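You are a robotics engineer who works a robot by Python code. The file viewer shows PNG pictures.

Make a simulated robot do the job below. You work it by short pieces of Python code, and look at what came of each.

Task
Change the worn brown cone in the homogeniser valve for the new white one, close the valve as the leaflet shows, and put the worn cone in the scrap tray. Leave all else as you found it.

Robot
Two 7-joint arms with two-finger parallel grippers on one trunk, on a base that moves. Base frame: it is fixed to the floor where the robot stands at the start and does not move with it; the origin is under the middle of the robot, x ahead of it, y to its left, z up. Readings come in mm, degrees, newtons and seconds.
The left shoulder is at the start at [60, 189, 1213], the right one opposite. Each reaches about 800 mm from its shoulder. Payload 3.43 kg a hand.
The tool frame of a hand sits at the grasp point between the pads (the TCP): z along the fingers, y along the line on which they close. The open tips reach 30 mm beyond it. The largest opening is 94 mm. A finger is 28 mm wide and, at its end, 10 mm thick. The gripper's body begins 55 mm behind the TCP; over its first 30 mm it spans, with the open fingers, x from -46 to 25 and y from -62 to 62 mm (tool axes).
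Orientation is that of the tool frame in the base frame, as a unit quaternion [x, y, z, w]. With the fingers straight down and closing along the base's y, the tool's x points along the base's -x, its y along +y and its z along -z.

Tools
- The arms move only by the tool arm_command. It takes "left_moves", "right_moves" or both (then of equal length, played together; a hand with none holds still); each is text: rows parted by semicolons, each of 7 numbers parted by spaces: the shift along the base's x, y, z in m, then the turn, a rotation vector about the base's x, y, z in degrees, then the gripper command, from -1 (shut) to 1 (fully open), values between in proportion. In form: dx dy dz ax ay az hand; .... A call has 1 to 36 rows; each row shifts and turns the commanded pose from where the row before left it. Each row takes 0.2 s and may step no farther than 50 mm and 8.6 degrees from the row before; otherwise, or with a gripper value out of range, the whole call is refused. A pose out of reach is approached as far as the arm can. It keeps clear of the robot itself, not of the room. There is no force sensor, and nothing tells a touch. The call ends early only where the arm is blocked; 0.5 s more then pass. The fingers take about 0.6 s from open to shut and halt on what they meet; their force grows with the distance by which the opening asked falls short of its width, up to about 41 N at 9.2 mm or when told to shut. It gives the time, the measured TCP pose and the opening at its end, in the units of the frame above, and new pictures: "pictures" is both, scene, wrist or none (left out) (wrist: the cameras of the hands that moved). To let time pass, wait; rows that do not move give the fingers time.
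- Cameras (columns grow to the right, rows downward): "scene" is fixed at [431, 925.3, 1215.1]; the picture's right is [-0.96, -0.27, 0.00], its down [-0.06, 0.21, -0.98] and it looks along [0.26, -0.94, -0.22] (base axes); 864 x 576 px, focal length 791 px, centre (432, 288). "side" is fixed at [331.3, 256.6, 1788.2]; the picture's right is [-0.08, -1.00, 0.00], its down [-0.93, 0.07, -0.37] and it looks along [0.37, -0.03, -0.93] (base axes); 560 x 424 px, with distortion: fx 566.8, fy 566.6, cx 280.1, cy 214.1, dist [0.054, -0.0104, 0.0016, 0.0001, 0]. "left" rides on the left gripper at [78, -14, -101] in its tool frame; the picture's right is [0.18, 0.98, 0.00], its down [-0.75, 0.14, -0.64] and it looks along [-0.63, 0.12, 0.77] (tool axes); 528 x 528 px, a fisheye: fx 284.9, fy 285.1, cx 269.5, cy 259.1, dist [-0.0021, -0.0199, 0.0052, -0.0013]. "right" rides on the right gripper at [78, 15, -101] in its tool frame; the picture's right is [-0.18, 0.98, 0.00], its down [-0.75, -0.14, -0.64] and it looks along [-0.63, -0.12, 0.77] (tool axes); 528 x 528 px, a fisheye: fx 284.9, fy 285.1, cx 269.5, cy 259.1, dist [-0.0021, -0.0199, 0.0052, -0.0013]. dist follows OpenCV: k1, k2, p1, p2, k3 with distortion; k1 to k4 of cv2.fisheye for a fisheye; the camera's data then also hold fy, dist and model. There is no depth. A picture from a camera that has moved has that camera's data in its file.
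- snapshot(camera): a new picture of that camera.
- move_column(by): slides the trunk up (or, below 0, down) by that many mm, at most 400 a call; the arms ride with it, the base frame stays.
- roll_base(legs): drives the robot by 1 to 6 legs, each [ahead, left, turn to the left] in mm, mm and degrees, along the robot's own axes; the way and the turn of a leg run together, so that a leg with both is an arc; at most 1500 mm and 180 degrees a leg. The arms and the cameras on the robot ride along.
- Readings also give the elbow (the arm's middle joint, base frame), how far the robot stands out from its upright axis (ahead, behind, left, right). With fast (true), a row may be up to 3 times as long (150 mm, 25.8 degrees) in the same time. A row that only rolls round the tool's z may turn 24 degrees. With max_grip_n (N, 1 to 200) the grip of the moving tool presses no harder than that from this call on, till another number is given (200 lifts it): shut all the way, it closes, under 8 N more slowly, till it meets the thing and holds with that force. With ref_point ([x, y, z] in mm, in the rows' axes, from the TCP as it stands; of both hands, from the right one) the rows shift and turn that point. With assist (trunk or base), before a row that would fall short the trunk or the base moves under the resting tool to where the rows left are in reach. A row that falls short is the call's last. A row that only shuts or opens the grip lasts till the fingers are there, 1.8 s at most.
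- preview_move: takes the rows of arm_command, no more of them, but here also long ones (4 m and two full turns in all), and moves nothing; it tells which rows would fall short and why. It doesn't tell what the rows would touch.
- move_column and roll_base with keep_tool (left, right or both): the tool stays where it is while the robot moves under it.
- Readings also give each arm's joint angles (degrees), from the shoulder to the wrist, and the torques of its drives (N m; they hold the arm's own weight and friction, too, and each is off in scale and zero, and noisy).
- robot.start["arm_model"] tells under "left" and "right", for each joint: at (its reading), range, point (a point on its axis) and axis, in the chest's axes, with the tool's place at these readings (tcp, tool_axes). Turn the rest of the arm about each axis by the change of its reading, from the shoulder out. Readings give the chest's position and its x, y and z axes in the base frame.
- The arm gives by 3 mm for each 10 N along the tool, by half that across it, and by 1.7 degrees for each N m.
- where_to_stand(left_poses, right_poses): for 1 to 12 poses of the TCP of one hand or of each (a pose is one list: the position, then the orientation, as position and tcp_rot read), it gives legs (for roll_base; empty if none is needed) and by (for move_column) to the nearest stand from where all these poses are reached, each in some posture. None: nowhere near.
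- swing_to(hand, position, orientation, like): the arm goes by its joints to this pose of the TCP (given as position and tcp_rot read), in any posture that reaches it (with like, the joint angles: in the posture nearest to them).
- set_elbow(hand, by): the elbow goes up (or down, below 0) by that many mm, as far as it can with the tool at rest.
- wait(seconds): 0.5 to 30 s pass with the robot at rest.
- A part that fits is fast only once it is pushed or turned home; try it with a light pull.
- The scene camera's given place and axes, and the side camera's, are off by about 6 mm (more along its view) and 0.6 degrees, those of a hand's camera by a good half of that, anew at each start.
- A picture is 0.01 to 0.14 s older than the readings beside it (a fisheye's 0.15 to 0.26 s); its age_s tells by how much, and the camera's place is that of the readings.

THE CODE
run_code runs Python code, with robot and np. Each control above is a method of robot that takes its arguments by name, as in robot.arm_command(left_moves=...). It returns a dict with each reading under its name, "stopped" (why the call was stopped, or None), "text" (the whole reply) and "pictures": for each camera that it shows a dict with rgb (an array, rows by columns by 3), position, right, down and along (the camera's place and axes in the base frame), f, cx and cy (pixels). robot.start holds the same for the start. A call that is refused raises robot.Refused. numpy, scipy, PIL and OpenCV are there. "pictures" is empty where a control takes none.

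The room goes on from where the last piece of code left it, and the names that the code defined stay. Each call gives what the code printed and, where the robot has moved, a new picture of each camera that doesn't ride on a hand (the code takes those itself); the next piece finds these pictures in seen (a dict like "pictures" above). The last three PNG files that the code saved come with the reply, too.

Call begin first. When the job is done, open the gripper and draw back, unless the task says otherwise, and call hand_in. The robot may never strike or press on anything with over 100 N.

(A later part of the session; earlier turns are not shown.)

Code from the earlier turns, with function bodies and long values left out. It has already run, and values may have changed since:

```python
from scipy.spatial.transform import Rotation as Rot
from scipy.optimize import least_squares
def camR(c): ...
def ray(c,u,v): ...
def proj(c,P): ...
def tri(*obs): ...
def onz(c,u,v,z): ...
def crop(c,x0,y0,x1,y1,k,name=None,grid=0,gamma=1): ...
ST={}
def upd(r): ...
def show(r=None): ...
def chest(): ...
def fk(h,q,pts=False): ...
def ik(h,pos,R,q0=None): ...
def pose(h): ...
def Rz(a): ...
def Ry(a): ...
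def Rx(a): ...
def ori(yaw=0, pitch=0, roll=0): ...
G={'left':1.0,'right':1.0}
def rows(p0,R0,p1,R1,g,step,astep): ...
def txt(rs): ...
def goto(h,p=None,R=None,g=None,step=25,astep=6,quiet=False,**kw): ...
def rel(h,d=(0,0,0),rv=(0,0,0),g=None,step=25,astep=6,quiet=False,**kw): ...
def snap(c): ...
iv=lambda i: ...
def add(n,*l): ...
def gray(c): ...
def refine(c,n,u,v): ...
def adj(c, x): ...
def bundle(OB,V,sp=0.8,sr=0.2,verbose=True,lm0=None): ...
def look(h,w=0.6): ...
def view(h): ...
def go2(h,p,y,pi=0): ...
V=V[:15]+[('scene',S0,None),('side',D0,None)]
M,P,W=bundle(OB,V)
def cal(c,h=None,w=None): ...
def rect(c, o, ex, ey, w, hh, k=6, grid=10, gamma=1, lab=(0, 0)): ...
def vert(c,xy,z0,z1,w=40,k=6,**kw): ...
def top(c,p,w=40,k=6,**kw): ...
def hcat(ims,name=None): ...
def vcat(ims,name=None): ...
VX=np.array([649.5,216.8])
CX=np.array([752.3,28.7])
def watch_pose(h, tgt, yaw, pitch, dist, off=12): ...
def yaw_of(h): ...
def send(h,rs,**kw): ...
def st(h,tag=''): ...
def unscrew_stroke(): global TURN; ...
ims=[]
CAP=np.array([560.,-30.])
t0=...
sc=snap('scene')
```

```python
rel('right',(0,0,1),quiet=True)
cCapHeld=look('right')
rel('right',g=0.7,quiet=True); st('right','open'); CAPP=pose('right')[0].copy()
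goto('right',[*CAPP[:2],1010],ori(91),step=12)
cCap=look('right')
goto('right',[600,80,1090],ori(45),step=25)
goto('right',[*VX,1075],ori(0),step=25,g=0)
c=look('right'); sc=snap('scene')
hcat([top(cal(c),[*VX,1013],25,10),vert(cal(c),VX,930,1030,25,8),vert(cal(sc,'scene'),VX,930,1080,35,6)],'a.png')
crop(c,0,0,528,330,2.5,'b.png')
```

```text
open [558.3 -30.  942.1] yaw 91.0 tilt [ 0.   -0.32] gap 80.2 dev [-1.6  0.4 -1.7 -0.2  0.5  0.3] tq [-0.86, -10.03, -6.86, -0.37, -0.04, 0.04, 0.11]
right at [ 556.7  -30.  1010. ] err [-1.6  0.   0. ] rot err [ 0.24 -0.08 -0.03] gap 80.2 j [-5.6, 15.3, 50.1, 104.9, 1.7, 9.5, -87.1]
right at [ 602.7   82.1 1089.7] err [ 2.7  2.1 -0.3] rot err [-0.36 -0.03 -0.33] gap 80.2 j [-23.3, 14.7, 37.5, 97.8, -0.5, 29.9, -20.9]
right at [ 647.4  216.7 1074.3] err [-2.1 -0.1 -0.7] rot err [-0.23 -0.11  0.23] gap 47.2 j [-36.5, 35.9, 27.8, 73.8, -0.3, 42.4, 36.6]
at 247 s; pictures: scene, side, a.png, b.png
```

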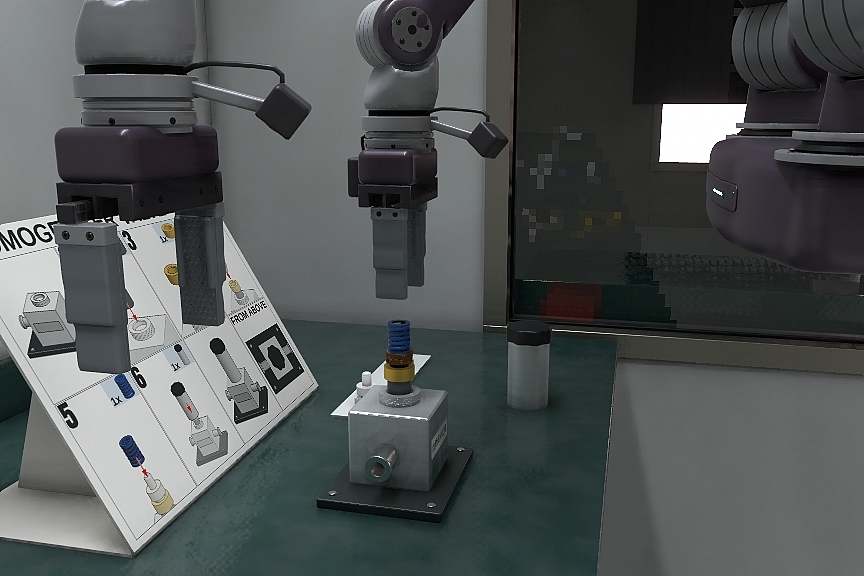

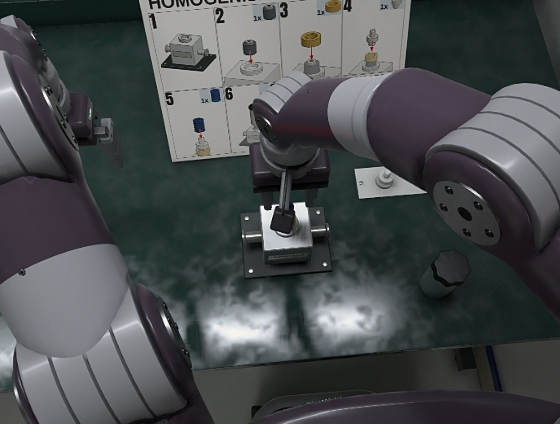

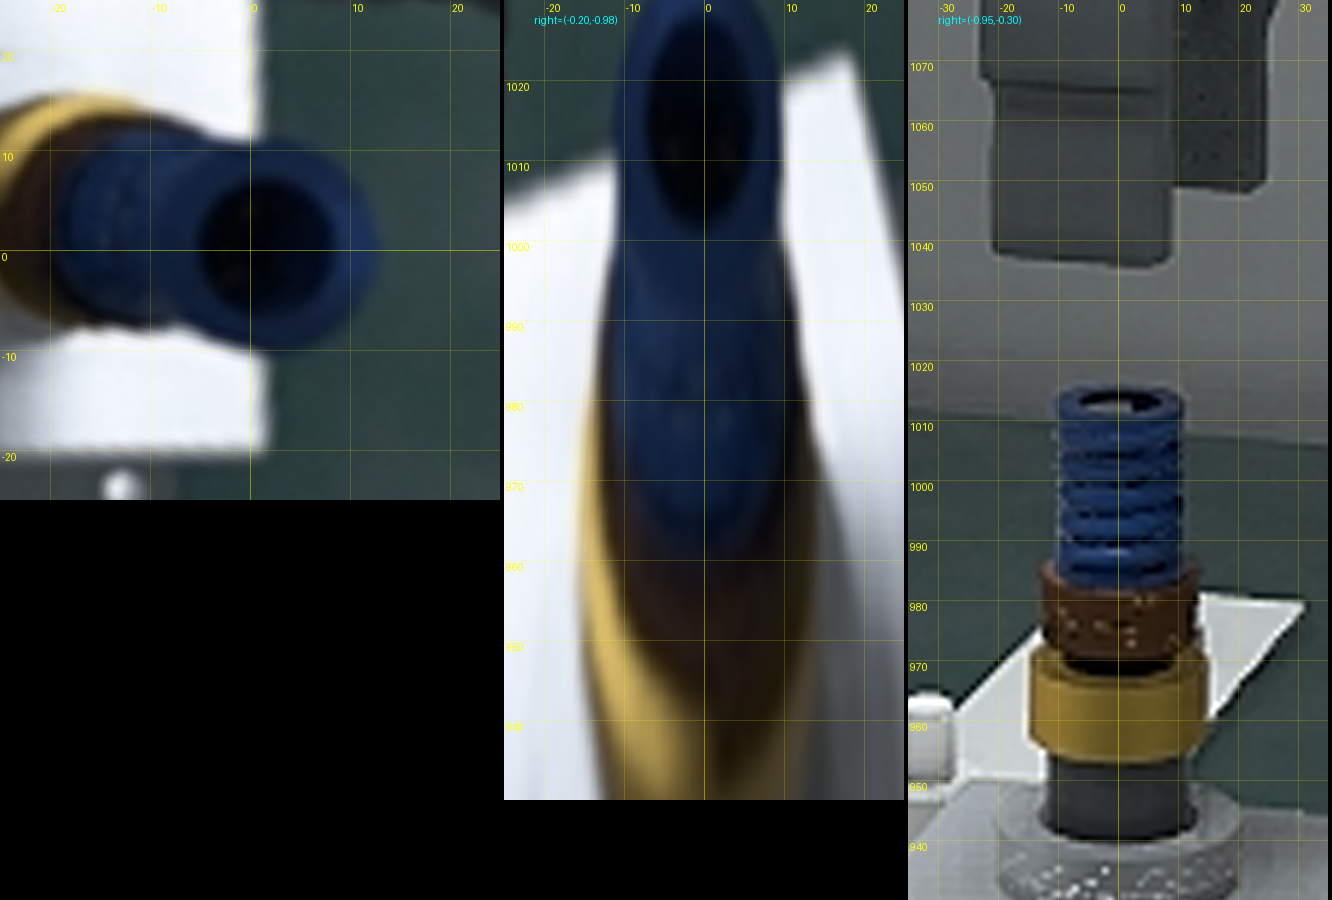

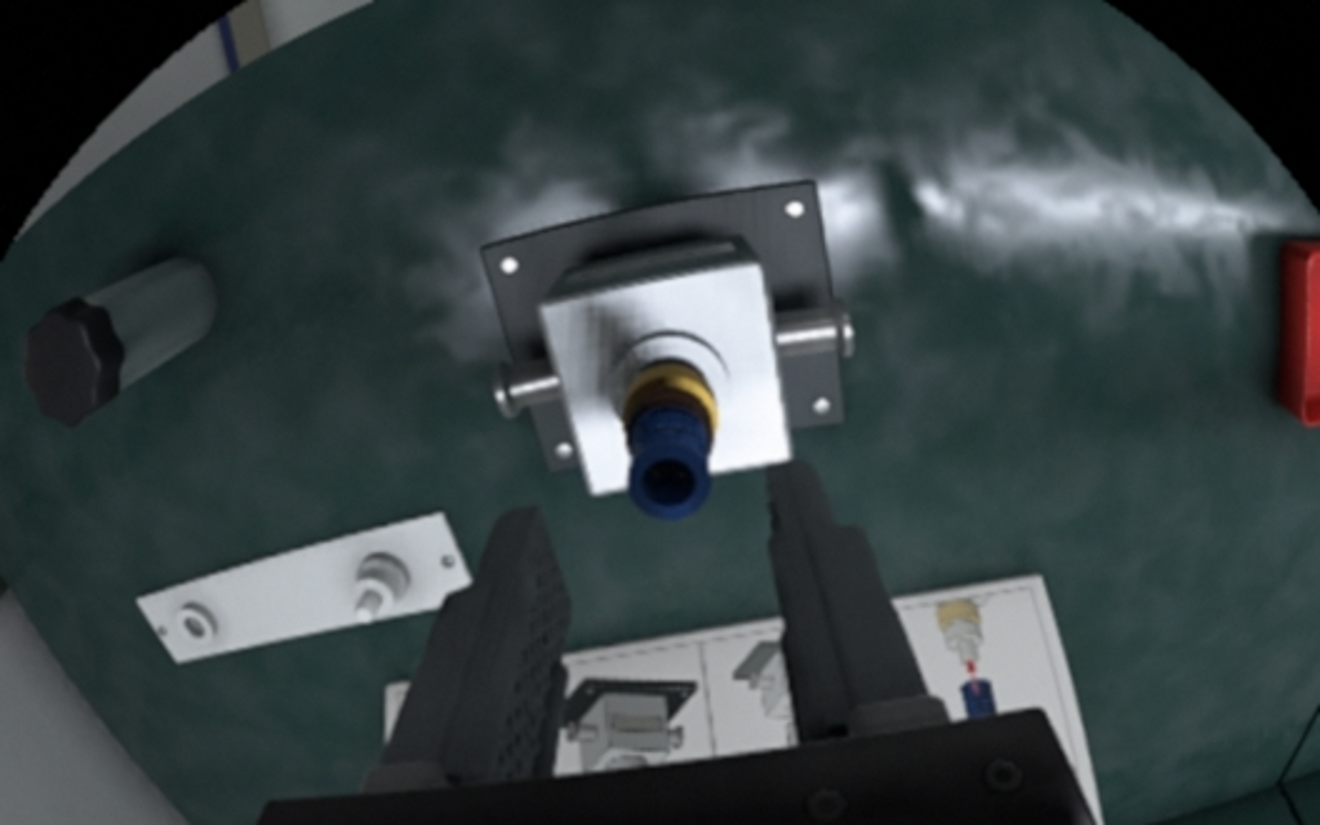

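```python
def localize(c,verbose=True):
    h=c['name']; c0=cal(c); obs=[]
    for n in ['FL','FR','BL','BR','sA','sB','sC','sD','lL','lR']:
        u,v=proj(c0,P[n])[0]
        if not(12<u<516 and 8<v<300): continue
        try:
            u2,v2=refine(c,n,u,v); u2,v2=refine(c,n,u2,v2)
        except Exception: continue
        g=gray(c); w=g[max(int(v2)-5,0):int(v2)+6,int(u2)-5:int(u2)+6] if np.isfinite(u2) else None
        if w is None or w.size==0 or w.max()-w.min()<50 or np.hypot(u2-u,v2-v)>4.5: continue
        obs.append((n,u2,v2))
    def f(x): return np.r_[(proj(adj(c0,x),[P[o[0]] for o in obs])-np.array([o[1:] for o in obs])).ravel()/0.25,x/np.array([.12]*3+[.9]*3)]
    x=np.zeros(6)
    while obs:
        x=least_squares(f,np.zeros(6),loss='soft_l1').x
        e=np.linalg.norm(f(x)[:-6].reshape(-1,2),axis=1)*0.25
        if e.max()<0.8: break
        obs.pop(int(e.argmax()))
    c1=adj(c0,x); p,R=c['pose']; dR=camR(c1).T@camR(c0)
    p1=c1['position']+dR@(p-c0['position']); c1['pose']=(p1,dR@R)
    if verbose: print('loc',h,[o[0] for o in obs],'maxerr %.2f'%(e.max() if obs else -1),'read',p,'-> true',p1.round(1),'tilt',np.degrees((dR@R)[:2,2]).round(2))
    return c1
def servo(h,tgt,R,tol=0.45,n=4,step=8):
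    for i in range(n):
        c=localize(look(h)); p,R0=c['pose']; d=np.array(tgt)-p; rv=Rot.from_matrix(R@R0.T).as_rotvec(degrees=True)
        if np.abs(d[:2]).max()<tol and abs(d[2])<1 and np.abs(rv).max()<.4: break
        rel(h,d,rv,step=step,quiet=True)
    return c
VX=np.array([649.7,216.8])
c=servo('right',[*VX,1050],ori(0))
sc=snap('scene')
hcat([top(c,[*VX,1013],25,10),vert(cal(sc,'scene'),VX,930,1080,35,6)],'a.png')
```

```text
loc right ['FL', 'FR', 'BL', 'sA', 'sC', 'sD', 'lL', 'lR'] maxerr 0.32 read [ 647.4  216.6 1074.3] -> true [ 646.6  216.1 1074.5] tilt [ 0.07 -0.11]
loc right ['FL', 'FR', 'BL', 'sA', 'sC', 'sD', 'lL', 'lR'] maxerr 0.43 read [ 650.9  214.7 1049.7] -> true [ 650.3  213.5 1049.4] tilt [ 0.11 -0.08]
loc right ['FL', 'FR', 'BL', 'sA', 'sC', 'sD', 'lL', 'lR'] maxerr 0.57 read [ 651.   218.5 1050.8] -> true [ 650.8  218.4 1051.1] tilt [-0.22  0.45]
loc right ['FL', 'FR', 'BL', 'sA', 'sC', 'sD', 'lL', 'lR'] maxerr 0.28 read [ 650.1  217.4 1049. ] -> true [ 649.4  216.2 1048.4] tilt [ 0.4  -0.11]
at 253 s; pictures: scene, side, a.png
```

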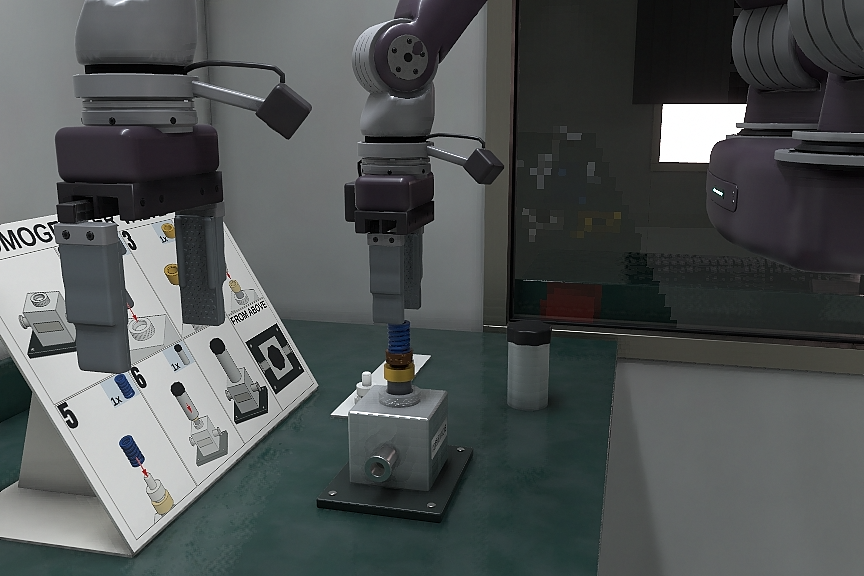

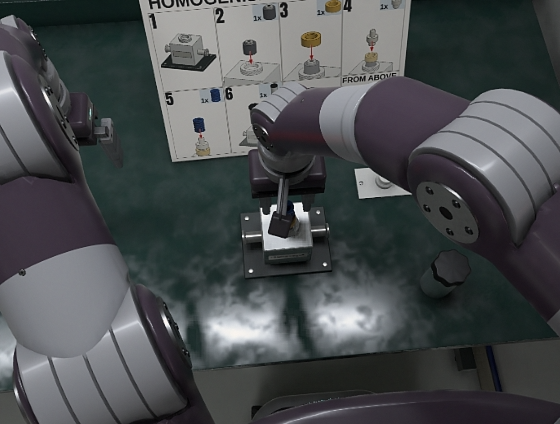

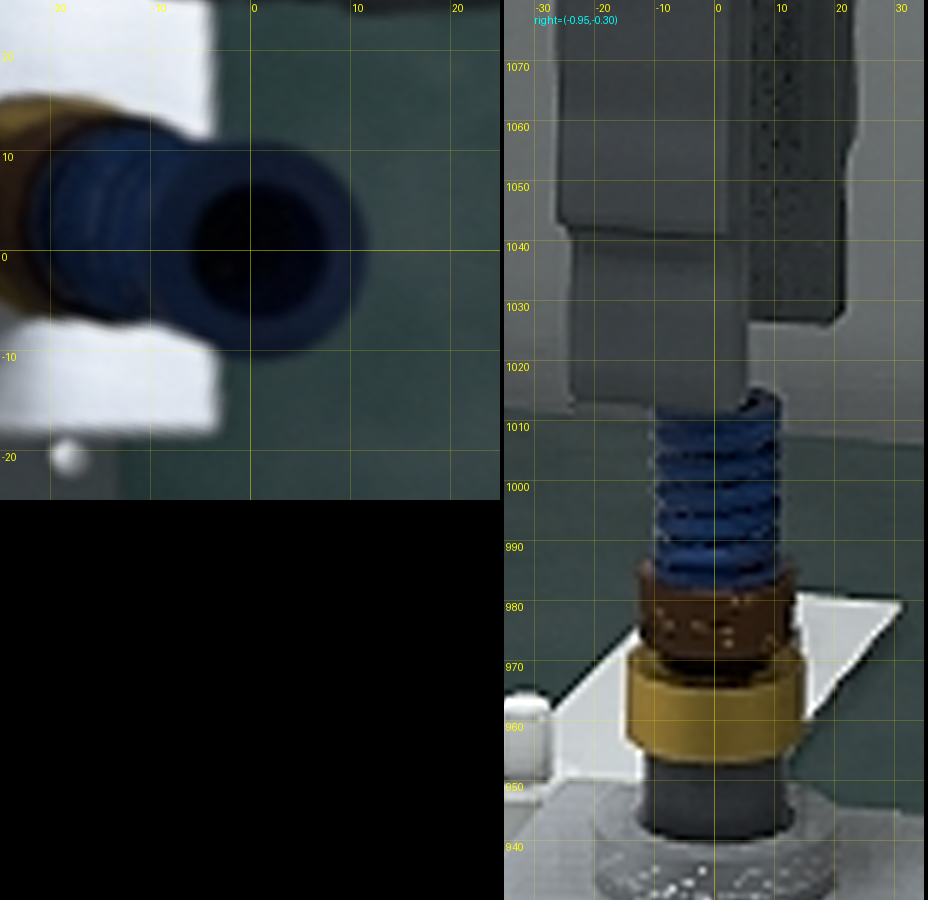

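```python
def info():
    return 'base',ST['robot x, y, heading'],'chest',ST['chest position']
c=localize(look('right')); print(*info())
for d in [(0,0,4),(0,0,4),(0,0,4),(0,0,-4),(0,0,-4),(0,0,-4),(0,1,0),(0,1,0),(0,-1,0),(0,-1,0),(1,0,0),(1,0,0),(-1,0,0),(-1,0,0)]:
    rel('right',d,step=2,quiet=True); c=localize(look('right'),False); print(d,'read',pose('right')[0],'true',c['pose'][0].round(1),np.degrees(c['pose'][1][:2,2]).round(2),*info())
```

```text
loc right ['FL', 'FR', 'BL', 'sA', 'sC', 'sD', 'lL', 'lR'] maxerr 0.28 read [ 649.9  218.2 1051.4] -> true [ 650.   216.9 1050.8] tilt [-0.11 -0.18]
base [213.2, 130.5, -0.1] chest [218.9, 131.4, 1288.2]
(0, 0, 4) read [ 651.1  218.8 1055.8] true [ 650.5  218.6 1055.5] [-0.16 -0.16] base [213.2, 130.5, -0.1] chest [218.9, 131.4, 1288.2]
(0, 0, 4) read [ 649.9  217.9 1059.5] true [ 648.9  217.5 1060. ] [-0.16 -0.2 ] base [213.2, 130.5, -0.1] chest [218.9, 131.4, 1288.2]
(0, 0, 4) read [ 652.1  216.8 1063. ] true [ 652.6  216.6 1063.3] [-0.08 -0.19] base [213.2, 130.5, -0.1] chest [218.9, 131.4, 1288.2]
(0, 0, -4) read [ 650.6  218.3 1059.3] true [ 650.3  217.5 1059.8] [-0.09 -0.2 ] base [213.2, 130.5, -0.1] chest [218.9, 131.4, 1288.2]
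(0, 0, -4) read [ 650.9  219.9 1055. ] true [ 651.   220.2 1055.4] [-0.07 -0.2 ] base [213.2, 130.5, -0.1] chest [218.9, 131.4, 1288.2]
(0, 0, -4) read [ 651.8  219.3 1051.5] true [ 651.3  218.6 1051.5] [-0.13 -0.26] base [213.2, 130.5, -0.1] chest [219.0, 131.4, 1288.2]
(0, 1, 0) read [ 651.8  219.4 1051.5] true [ 651.6  218.7 1051.5] [-0.11 -0.26] base [213.2, 130.5, -0.1] chest [218.9, 131.4, 1288.2]
(0, 1, 0) read [ 651.2  220.9 1051.1] true [ 650.   219.7 1052. ] [-0.14 -0.2 ] base [213.2, 130.5, -0.1] chest [218.9, 131.4, 1288.2]
(0, -1, 0) read [ 651.6  220.5 1052.6] true [ 651.9  218.5 1052.3] [-0.11 -0.21] base [213.2, 130.5, -0.1] chest [218.9, 131.4, 1288.2]
(0, -1, 0) read [ 650.7  218.6 1052.8] true [ 650.4  217.8 1052.9] [-0.14 -0.19] base [213.2, 130.5, -0.1] chest [218.9, 131.4, 1288.2]
(1, 0, 0) read [ 652.9  217.2 1052.6] true [ 653.1  216.7 1053. ] [-0.06 -0.22] base [213.2, 130.5, -0.1] chest [218.9, 131.4, 1288.2]
(1, 0, 0) read [ 653.   217.  1050.7] true [ 652.1  216.  1050.5] [-0.16 -0.28] base [213.2, 130.5, -0.1] chest [218.9, 131.4, 1288.2]
(-1, 0, 0) read [ 651.4  217.6 1051.3] true [ 650.2  217.3 1050.7] [-0.18 -0.16] base [213.2, 130.5, -0.1] chest [218.9, 131.4, 1288.2]
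(-1, 0, 0) read [ 649.5  217.9 1051.6] true [ 648.8  215.5 1050.7] [-0.18 -0.22] base [213.2, 130.5, -0.1] chest [218.9, 131.4, 1288.2]
at 270 s; pictures: scene, side
```

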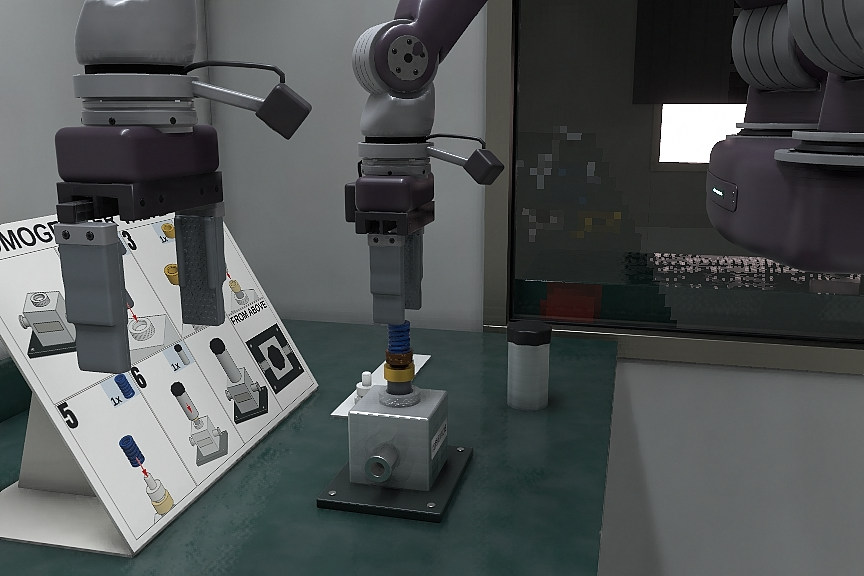

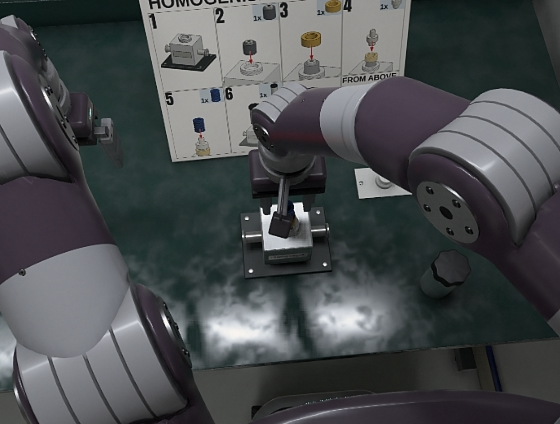

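```python
MT={}
for h in G:
    ts=[];Rs=[]
    for (hh,c,ps) in V[:15]:
        if hh!=h: continue
        p,R=ps; ts.append(R.T@(c['position']-p)); Rs.append(R.T@camR(c).T)
    print(h,np.round(ts,1).tolist(),np.std(ts,0).round(2))
    Rm=Rot.from_matrix(Rs).mean(); print(np.std((Rot.from_matrix(Rs)*Rm.inv()).as_rotvec(degrees=True),0).round(2))
    MT[h]=(np.mean(ts,0),Rm.as_matrix())
def tcp_from(c,h):
    # c: calibrated camera
    x=M[h]; R=Rot.from_rotvec(x[:3],degrees=True).as_matrix().T@camR(c); pos=c['position']-R.T@x[3:]
    Rt=R.T@MT[h][1].T; return pos-Rt@MT[h][0],Rt
_loc=localize
def localize(c,verbose=True):
    c1=_loc(c,False); h=c['name']; c1['pose']=tcp_from(c1,h); c1['nom']=tcp_from(cal(c),h)
    if verbose: print('read',c['pose'][0],'cam-data',c1['nom'][0].round(1),'located',c1['pose'][0].round(1),'tilt',np.degrees(c1['pose'][1][:2,2]).round(2))
    return c1
for d in [(0,0,4),(0,0,4),(0,0,-4),(0,0,-4),(0,1,0),(0,1,0),(0,-1,0),(0,-1,0),(1,0,0),(1,0,0),(-1,0,0),(-1,0,0)]:
    rel('right',d,step=2,quiet=True); print(d,end=' '); c=localize(look('right'))
```

```text
left [[79.3, -13.6, -100.6], [77.4, -13.6, -100.2], [78.0, -15.4, -100.1], [77.6, -15.2, -99.6], [78.1, -16.5, -99.5], [78.9, -13.9, -99.2], [78.7, -15.1, -98.2]] [0.67 1.02 0.73]
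[0.07 0.09 0.05]
right [[77.0, 14.3, -101.0], [77.2, 14.8, -98.8], [77.8, 13.3, -100.8], [77.5, 15.2, -100.9], [78.1, 15.7, -101.0], [76.9, 14.2, -100.3], [77.3, 13.6, -102.3], [78.8, 15.4, -100.7]] [0.59 0.8  0.89]
[0.07 0.07 0.05]
(0, 0, 4) read [ 650.4  218.4 1056.3] cam-data [ 651.1  218.8 1055.8] located [ 650.3  217.8 1056. ] tilt [-0.06 -0.3 ]
(0, 0, 4) read [ 650.3  217.3 1060.6] cam-data [ 651.6  217.8 1059. ] located [ 651.1  217.4 1059.9] tilt [-0.03 -0.31]
(0, 0, -4) read [ 649.3  217.4 1055.9] cam-data [ 651.3  218.6 1055.2] located [ 650.9  217.6 1055.4] tilt [-0.07 -0.33]
(0, 0, -4) read [ 650.5  216.6 1050.5] cam-data [ 651.6  217.8 1050.6] located [ 650.9  216.9 1051.1] tilt [-0.07 -0.33]
(0, 1, 0) read [ 651.3  217.7 1051.3] cam-data [ 651.5  219.8 1051.5] located [ 651.1  218.1 1051.3] tilt [-0.05 -0.31]
(0, 1, 0) read [ 650.7  219.  1051.3] cam-data [ 652.2  219.6 1051.4] located [ 651.2  218.9 1051.5] tilt [-0.06 -0.3 ]
(0, -1, 0) read [ 650.2  218.6 1051.4] cam-data [ 651.7  219.2 1051.4] located [ 650.6  218.4 1051.5] tilt [-0.07 -0.29]
(0, -1, 0) read [ 649.9  218.8 1051.5] cam-data [ 649.9  219.9 1051.5] located [ 650.   218.2 1051.3] tilt [-0.05 -0.31]
(1, 0, 0) read [ 651.6  217.9 1051.2] cam-data [ 651.2  219.7 1052. ] located [ 651.4  218.1 1051.7] tilt [-0.07 -0.28]
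(1, 0, 0) read [ 652.   217.8 1051.2] cam-data [ 651.6  219.6 1052. ] located [ 651.9  217.9 1051.6] tilt [-0.06 -0.28]
(-1, 0, 0) read [ 651.5  217.4 1051.2] cam-data [ 651.1  219.2 1052.1] located [ 651.4  217.7 1051.6] tilt [-0.07 -0.31]
(-1, 0, 0) read [ 650.6  218.9 1050.7] cam-data [ 650.3  219.8 1051.5] located [ 650.4  218.2 1051.7] tilt [-0.06 -0.29]
at 284 s; pictures: scene, side
```

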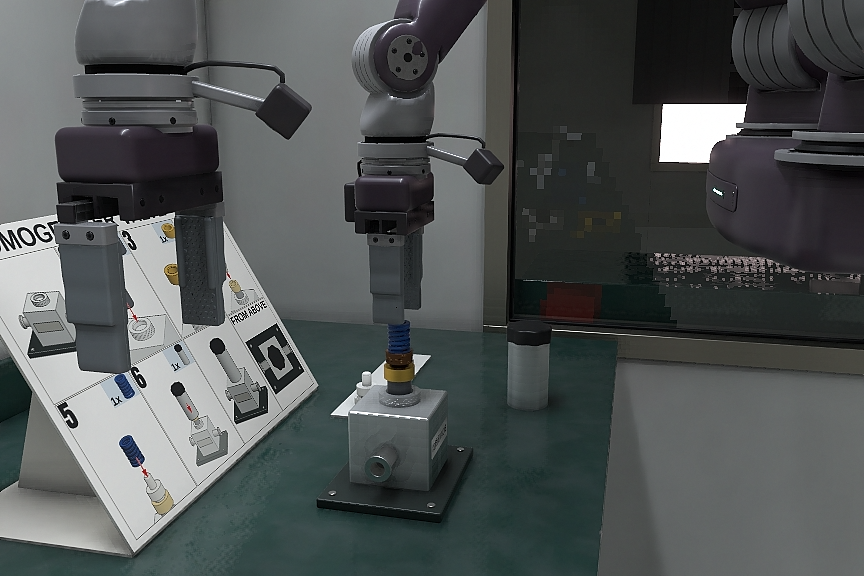

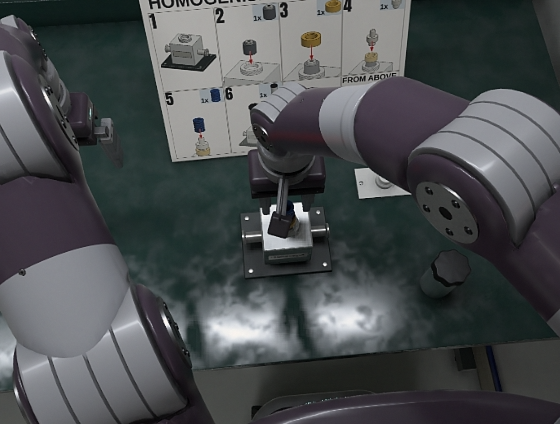

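```python
def servo(h,tgt,R,tol=0.4,n=3,step=8,ztol=0.8):
    for i in range(n+1):
        c=localize(look(h)); p,R0=c['pose']; d=np.array(tgt)-p; rv=Rot.from_matrix(R@R0.T).as_rotvec(degrees=True)
        if i==n or (np.abs(d[:2]).max()<tol and abs(d[2])<ztol and np.abs(rv).max()<.25): break
        if np.abs(rv).max()<.2: rv*=0
        rel(h,d,rv,step=step,quiet=True)
    return c
c=servo('right',[*VX,1022],ori(0),step=6)
sc=snap('scene')
a=top(c,[*VX,1013],35,8)
rel('right',g=-1,max_grip_n=12,quiet=True); st('right','shut')
c2=localize(look('right')); sc2=snap('scene')
hcat([a,top(c2,[*VX,1013],35,8),vert(cal(sc2,'scene'),VX,930,1060,35,6)],'a.png')
```

```text
read [ 650.5  218.9 1050.7] cam-data [ 650.3  219.8 1051.5] located [ 650.4  218.1 1051.6] tilt [-0.06 -0.29]
read [ 650.4  216.5 1022.6] cam-data [ 650.6  217.8 1021.7] located [ 650.2  216.4 1022. ] tilt [0.1  0.13]
read [ 649.3  218.  1021.4] cam-data [ 648.9  218.1 1022.4] located [ 649.2  216.9 1022.2] tilt [0.1  0.09]
read [ 649.5  215.9 1022.4] cam-data [ 650.8  216.4 1022.6] located [ 650.1  215.7 1022.4] tilt [-0.03  0.04]
shut [ 649.2  216.2 1022.7] yaw -0.2 tilt [-0.23  0.  ] gap 21.2 dev [-1.6 -0.  -1.2  0.2 -0.1 -0. ] tq [-0.79, -15.86, -9.14, -3.03, -0.1, 0.08, 0.14]
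read [ 649.1  216.1 1022.7] cam-data [ 650.4  218.1 1022.6] located [ 649.7  216.1 1022.6] tilt [-0.21  0.02]
at 292 s; pictures: scene, side, a.png
```

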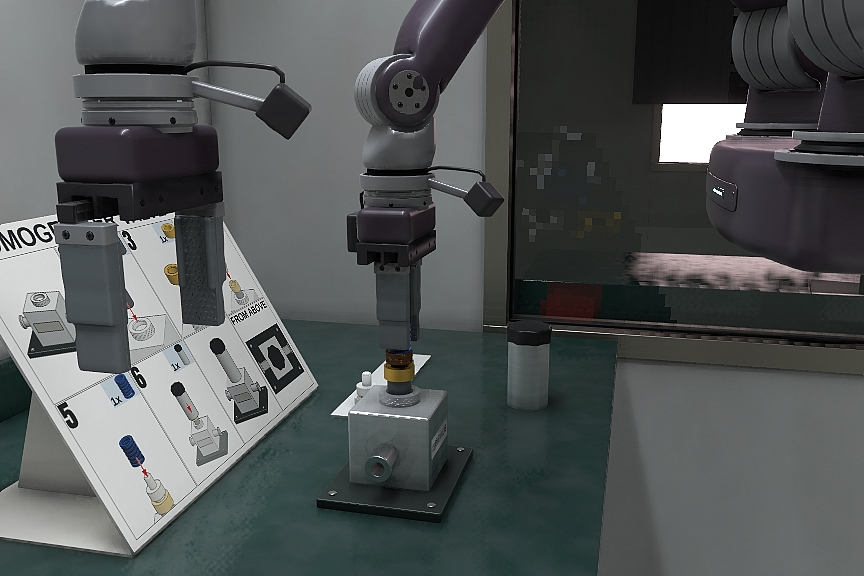

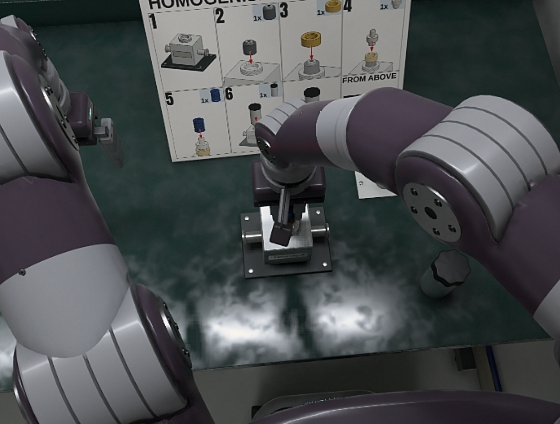

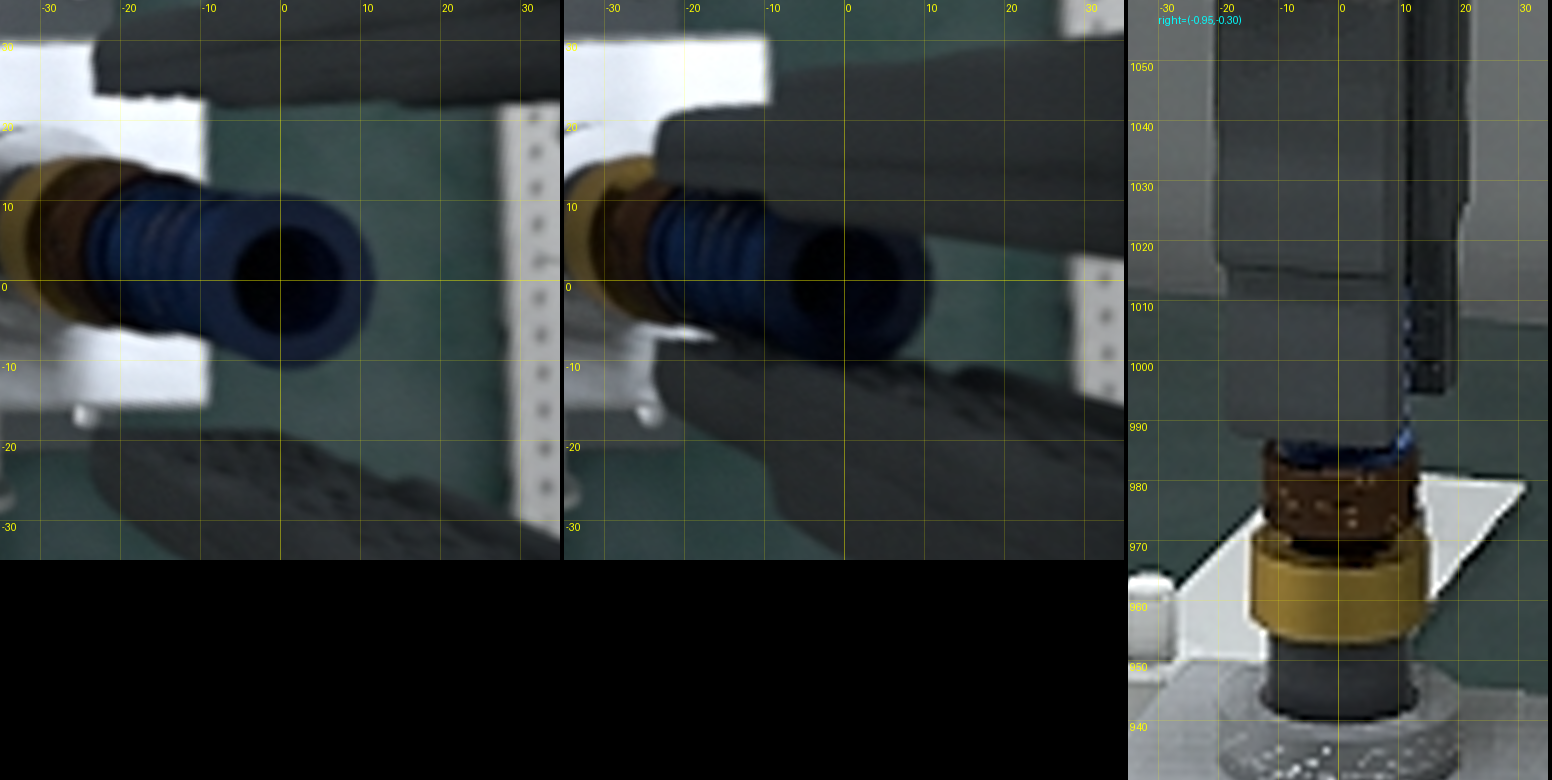

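```python
cSpr0=c2
ims=[]
for dz in(5,12,20):
    rel('right',(0,0,dz),step=2,quiet=True); c=localize(look('right')); ims.append(vert(cal(snap('scene'),'scene'),VX,930,1060,35,6))
st('right'); hcat(ims,'a.png'); crop(c,170,80,370,300,4,'b.png',gamma=.7); cSpr1=c
```

```text
read [ 650.5  217.5 1027.3] cam-data [ 650.8  216.2 1027.7] located [ 650.5  216.2 1027.1] tilt [-0.24  0.08]
read [ 650.   215.8 1040.3] cam-data [ 651.   217.3 1039.1] located [ 650.5  216.8 1039.3] tilt [-0.18  0.03]
read [ 650.4  216.7 1058.8] cam-data [ 651.1  217.5 1058.6] located [ 650.3  216.4 1059.2] tilt [-0.21  0.06]
 [ 650.4  216.7 1058.8] yaw -0.2 tilt [-0.23  0.  ] gap 21.2 dev [-0.4  0.4 -2.   0.2 -0.1 -0. ] tq [-1.04, -15.14, -9.59, -3.35, -0.1, 0.17, 0.13]
at 299 s; pictures: scene, side, a.png, b.png
```

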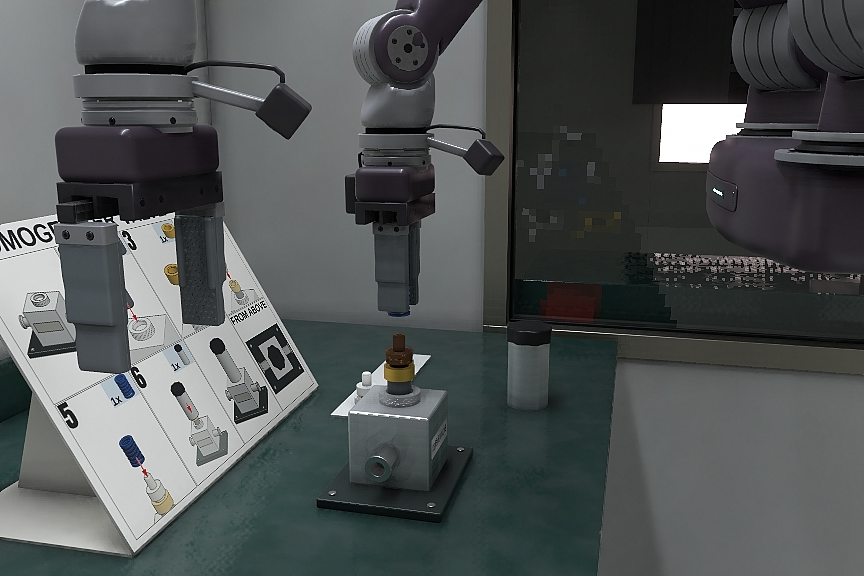

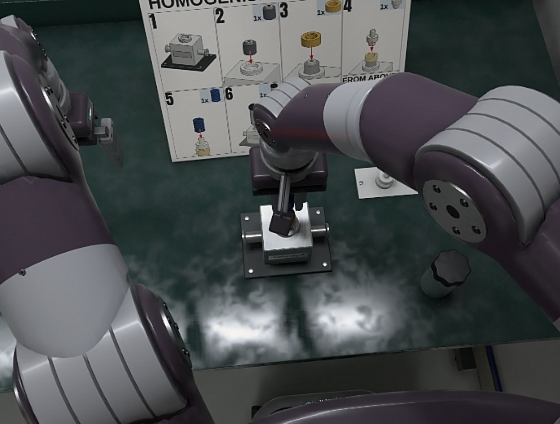

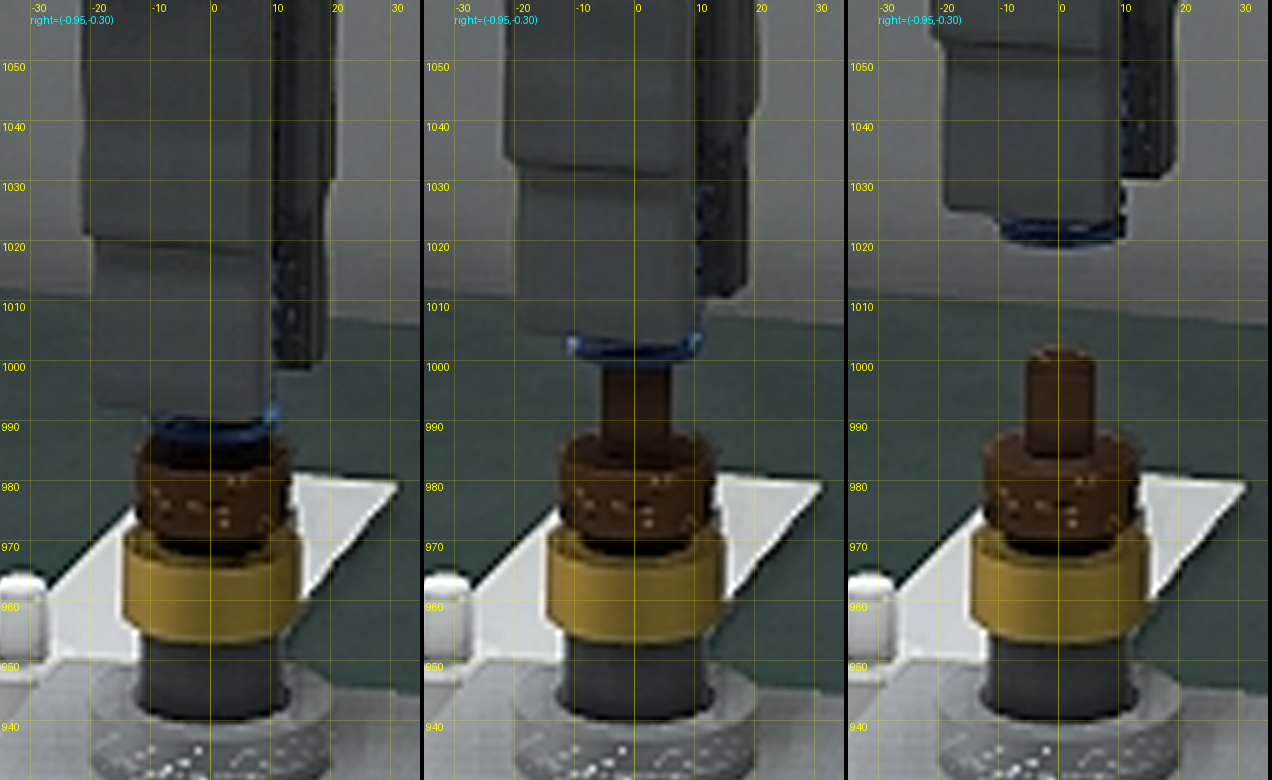

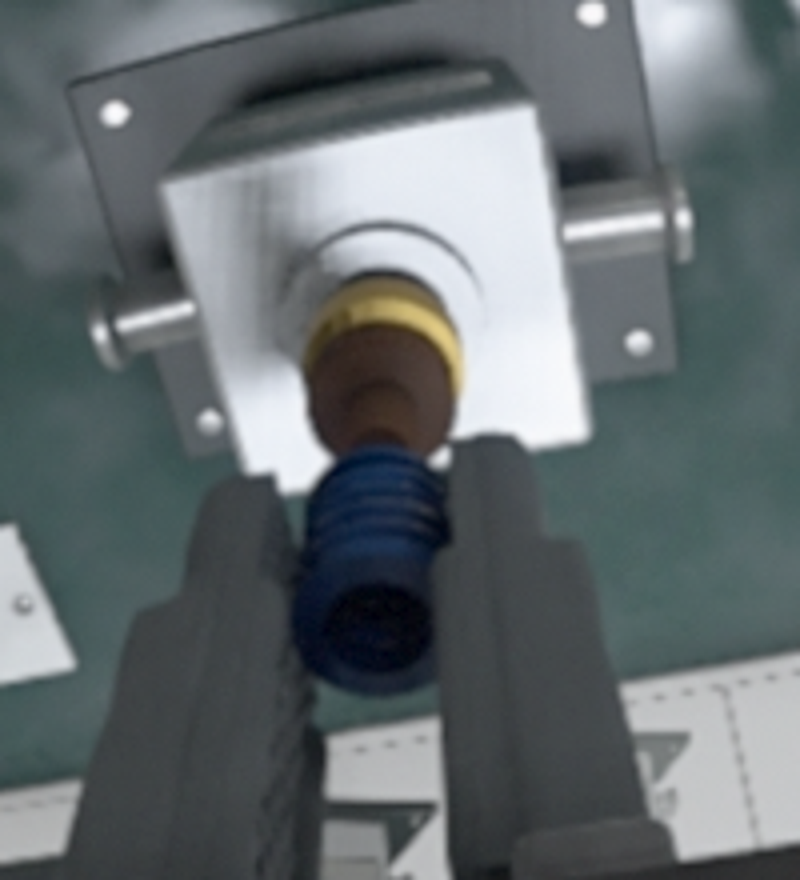

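```python
SP=np.array([753.,-60.])
goto('right',[720,90,1050],ori(0),step=15,quiet=True)
goto('right',[*SP,960],ori(0),step=15,quiet=True)
c=servo('right',[*SP,899],ori(0),tol=1.5,n=2,step=8)
for i in range(8):
    rel('right',(0,0,-1.2),step=1.2,quiet=True); c=localize(look('right'),False); z=c['pose'][0][2]; print(c['pose'][0].round(1),ST['right_joint torques'])
    if i==0: t0=ST['right_joint torques'][1]
    if ST['right_joint torques'][1]>t0+1.3 or z<890.5: break
crop(c,120,80,420,300,4,'b.png',gamma=.7)
```

```text
read [754.  -58.3 960.8] cam-data [754.  -57.2 961.3] located [753.6 -59.5 960.9] tilt [-0.06 -0.18]
read [752.3 -61.4 898.5] cam-data [753.2 -59.  899.5] located [752.4 -60.1 899.1] tilt [ 0.18 -0.04]
[752.5 -60.  898.1] [-0.86, -16.79, -8.99, -2.89, -0.12, 0.17, 0.16]
[752.3 -60.7 896.5] [-0.97, -17.06, -8.86, -2.92, -0.08, 0.15, 0.16]
[752.4 -60.3 895.5] [-0.96, -16.85, -8.97, -2.93, -0.09, 0.17, 0.13]
[753.6 -60.3 894.1] [-1.01, -16.88, -8.97, -2.83, -0.12, 0.13, 0.14]
[752.8 -60.5 893. ] [-0.95, -16.98, -8.89, -2.92, -0.12, 0.2, 0.16]
[752.9 -60.3 892.1] [-1.0, -16.8, -8.89, -2.89, -0.08, 0.17, 0.12]
[752.9 -60.8 890.6] [-1.0, -16.75, -8.74, -2.82, -0.15, 0.17, 0.15]
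[752.9 -60.8 890.6] [-0.89, -16.81, -8.81, -2.66, -0.1, 0.12, 0.17]
at 316 s; pictures: scene, side, b.png
```

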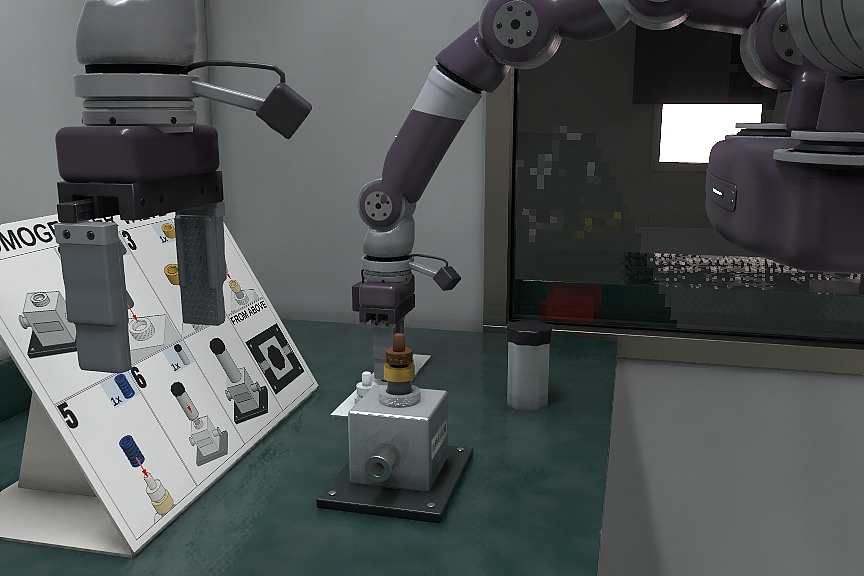

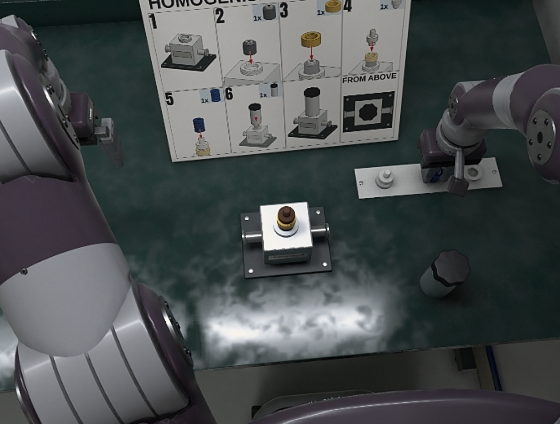

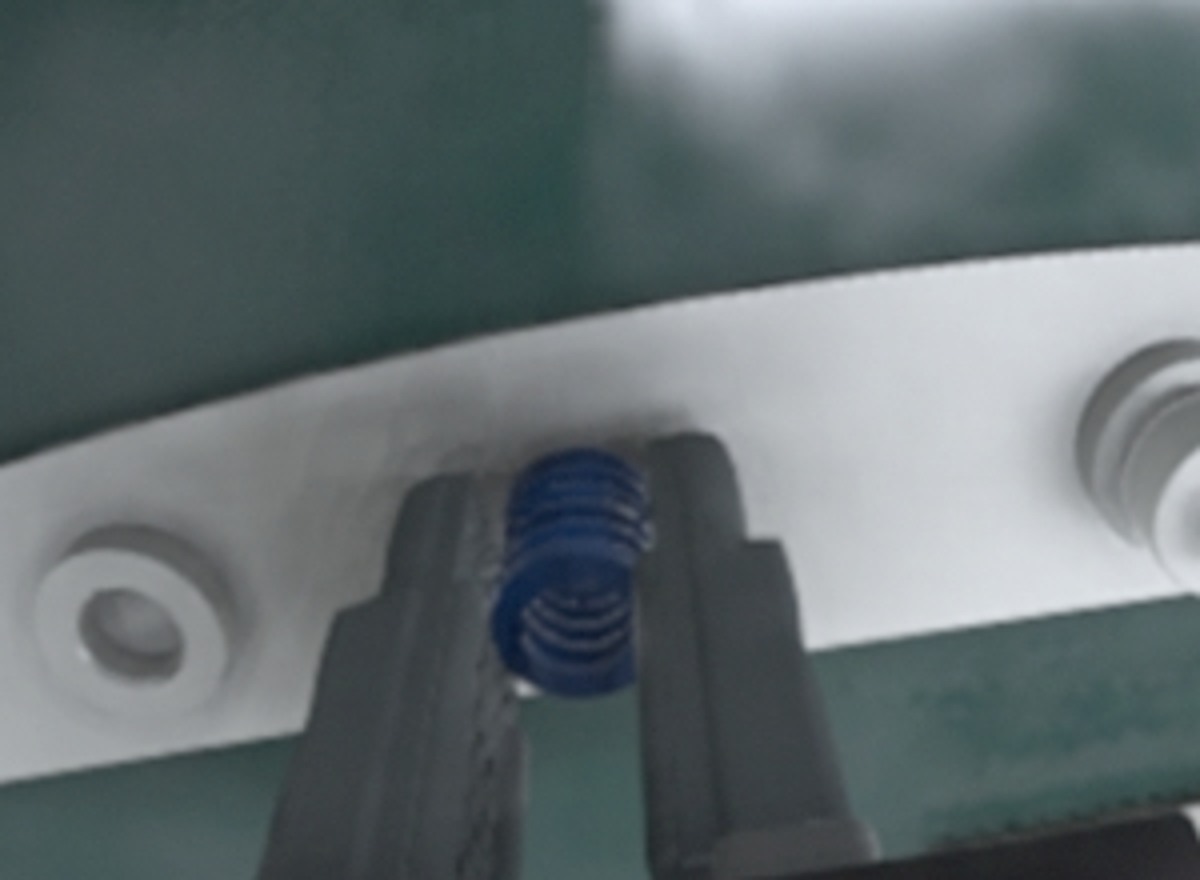

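```python
rel('right',(0,0,-1.0),step=1.2,quiet=True); c=localize(look('right')); print(ST['right_joint torques'])
if c['pose'][0][2]>890.2:
    rel('right',(0,0,0.8),quiet=True)
    rel('right',g=-0.3,quiet=True); rel('right',g=0,quiet=True); c=localize(look('right')); SPP=c['pose'][0]
    a=top(c,[*SP,881.5],30,8)
    rel('right',(0,0,50),step=8,quiet=True); c=localize(look('right'))
    hcat([a,top(c,[*SP,881.5],30,8),top(c,[*CX,892],30,8)],'a.png')
```

```text
read [753.5 -60.1 890.7] cam-data [753.7 -60.4 889.3] located [753.  -60.8 890.6] tilt [ 0.14 -0.05]
[-1.22, -14.62, -7.76, -2.7, -0.03, -0.11, 0.15]
read [752.3 -59.9 889.4] cam-data [753.  -59.2 889.6] located [752.8 -60.3 889.4] tilt [-0.1  -0.09]
read [753.6 -61.9 937.2] cam-data [752.8 -60.6 938.5] located [752.9 -60.9 938.4] tilt [-0.02 -0.03]
at 322 s; pictures: scene, side, a.png
```

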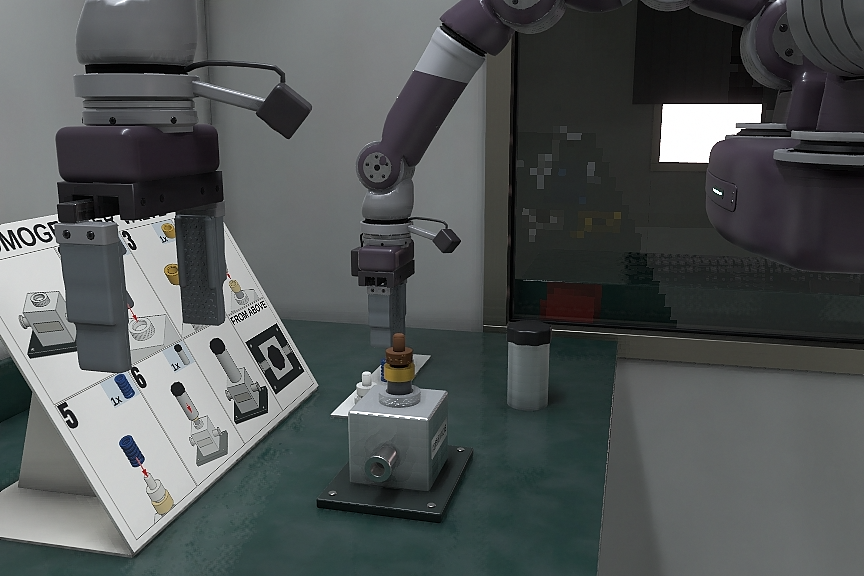

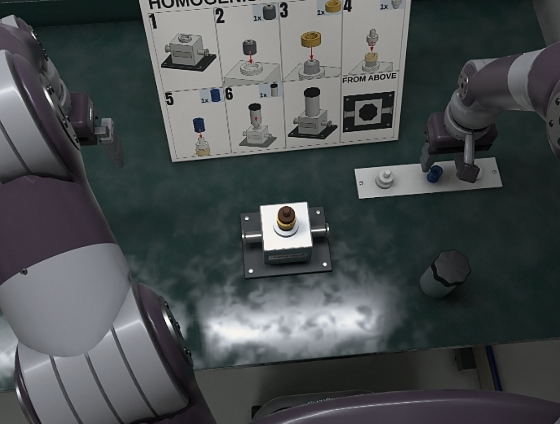

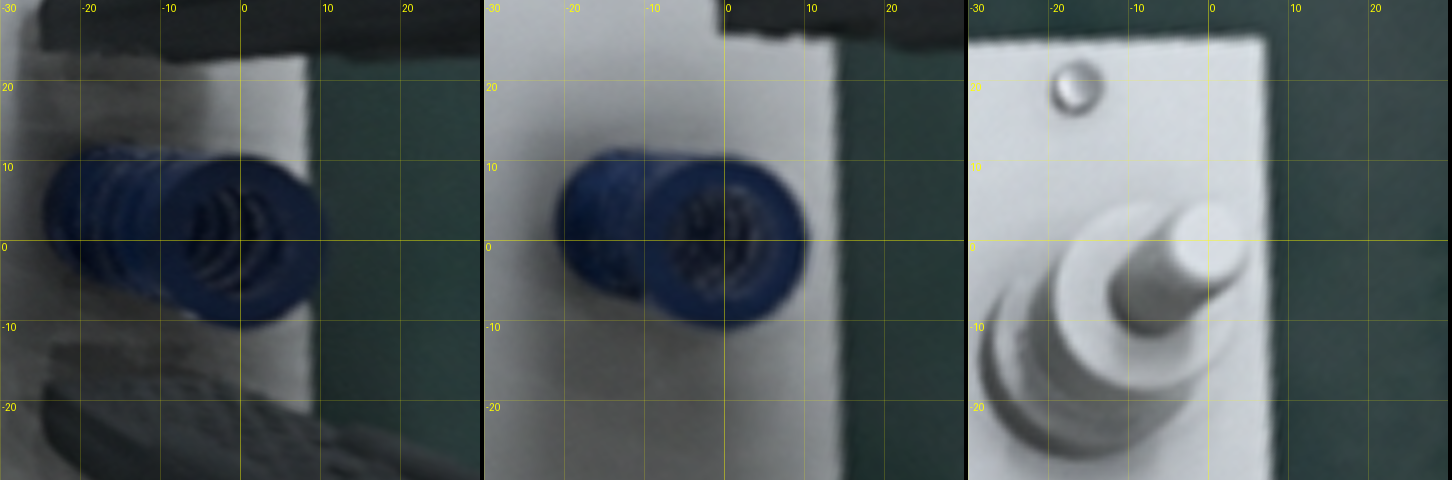

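```python
goto('right',[752,-20,960],ori(0),step=15,quiet=True)
goto('left',[670,330,1100],ori(0),g=0.05,step=30,quiet=True)
goto('left',[*VX,1070],ori(0),step=20,quiet=True)
c=servo('left',[*VX,1040],ori(0),n=1)
a=top(c,[*VX,1000.5],30,8)
c=servo('left',[*VX,1006],ori(0),n=3,step=6)
sc=snap('scene')
hcat([a,top(c,[*VX,1000.5],30,8),vert(cal(sc,'scene'),VX,930,1060,45,6)],'a.png')
```

```text
read [ 650.8  215.3 1068.3] cam-data [ 649.8  216.7 1070.5] located [ 651.1  216.2 1068. ] tilt [-0.42  0.06]
read [ 648.1  217.1 1040.9] cam-data [ 648.5  216.5 1041.9] located [ 648.8  216.5 1040.5] tilt [ 0.12 -0.15]
code10:22: RuntimeWarning: invalid value encountered in scalar divide
  yy,xx=np.mgrid[max(y0-5,0):y0+6,x0-5:x0+6]; u,v=(m*xx).sum()/m.sum(),(m*yy).sum()/m.sum()
read [ 648.1  217.1 1040.9] cam-data [ 648.5  216.5 1041.9] located [ 648.8  216.6 1040.5] tilt [ 0.12 -0.16]
read [ 650.1  217.7 1007.5] cam-data [ 650.7  217.7 1008.6] located [ 651.4  217.2 1006.9] tilt [ 0.11 -0.14]
read [ 648.5  217.6 1005.1] cam-data [ 649.2  216.7 1005.8] located [ 649.   216.7 1005.5] tilt [ 0.07 -0.13]
read [ 648.5  217.6 1005.1] cam-data [ 649.2  216.7 1005.9] located [ 649.   216.7 1005.5] tilt [ 0.06 -0.13]
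at 335 s; pictures: scene, side, a.png
```

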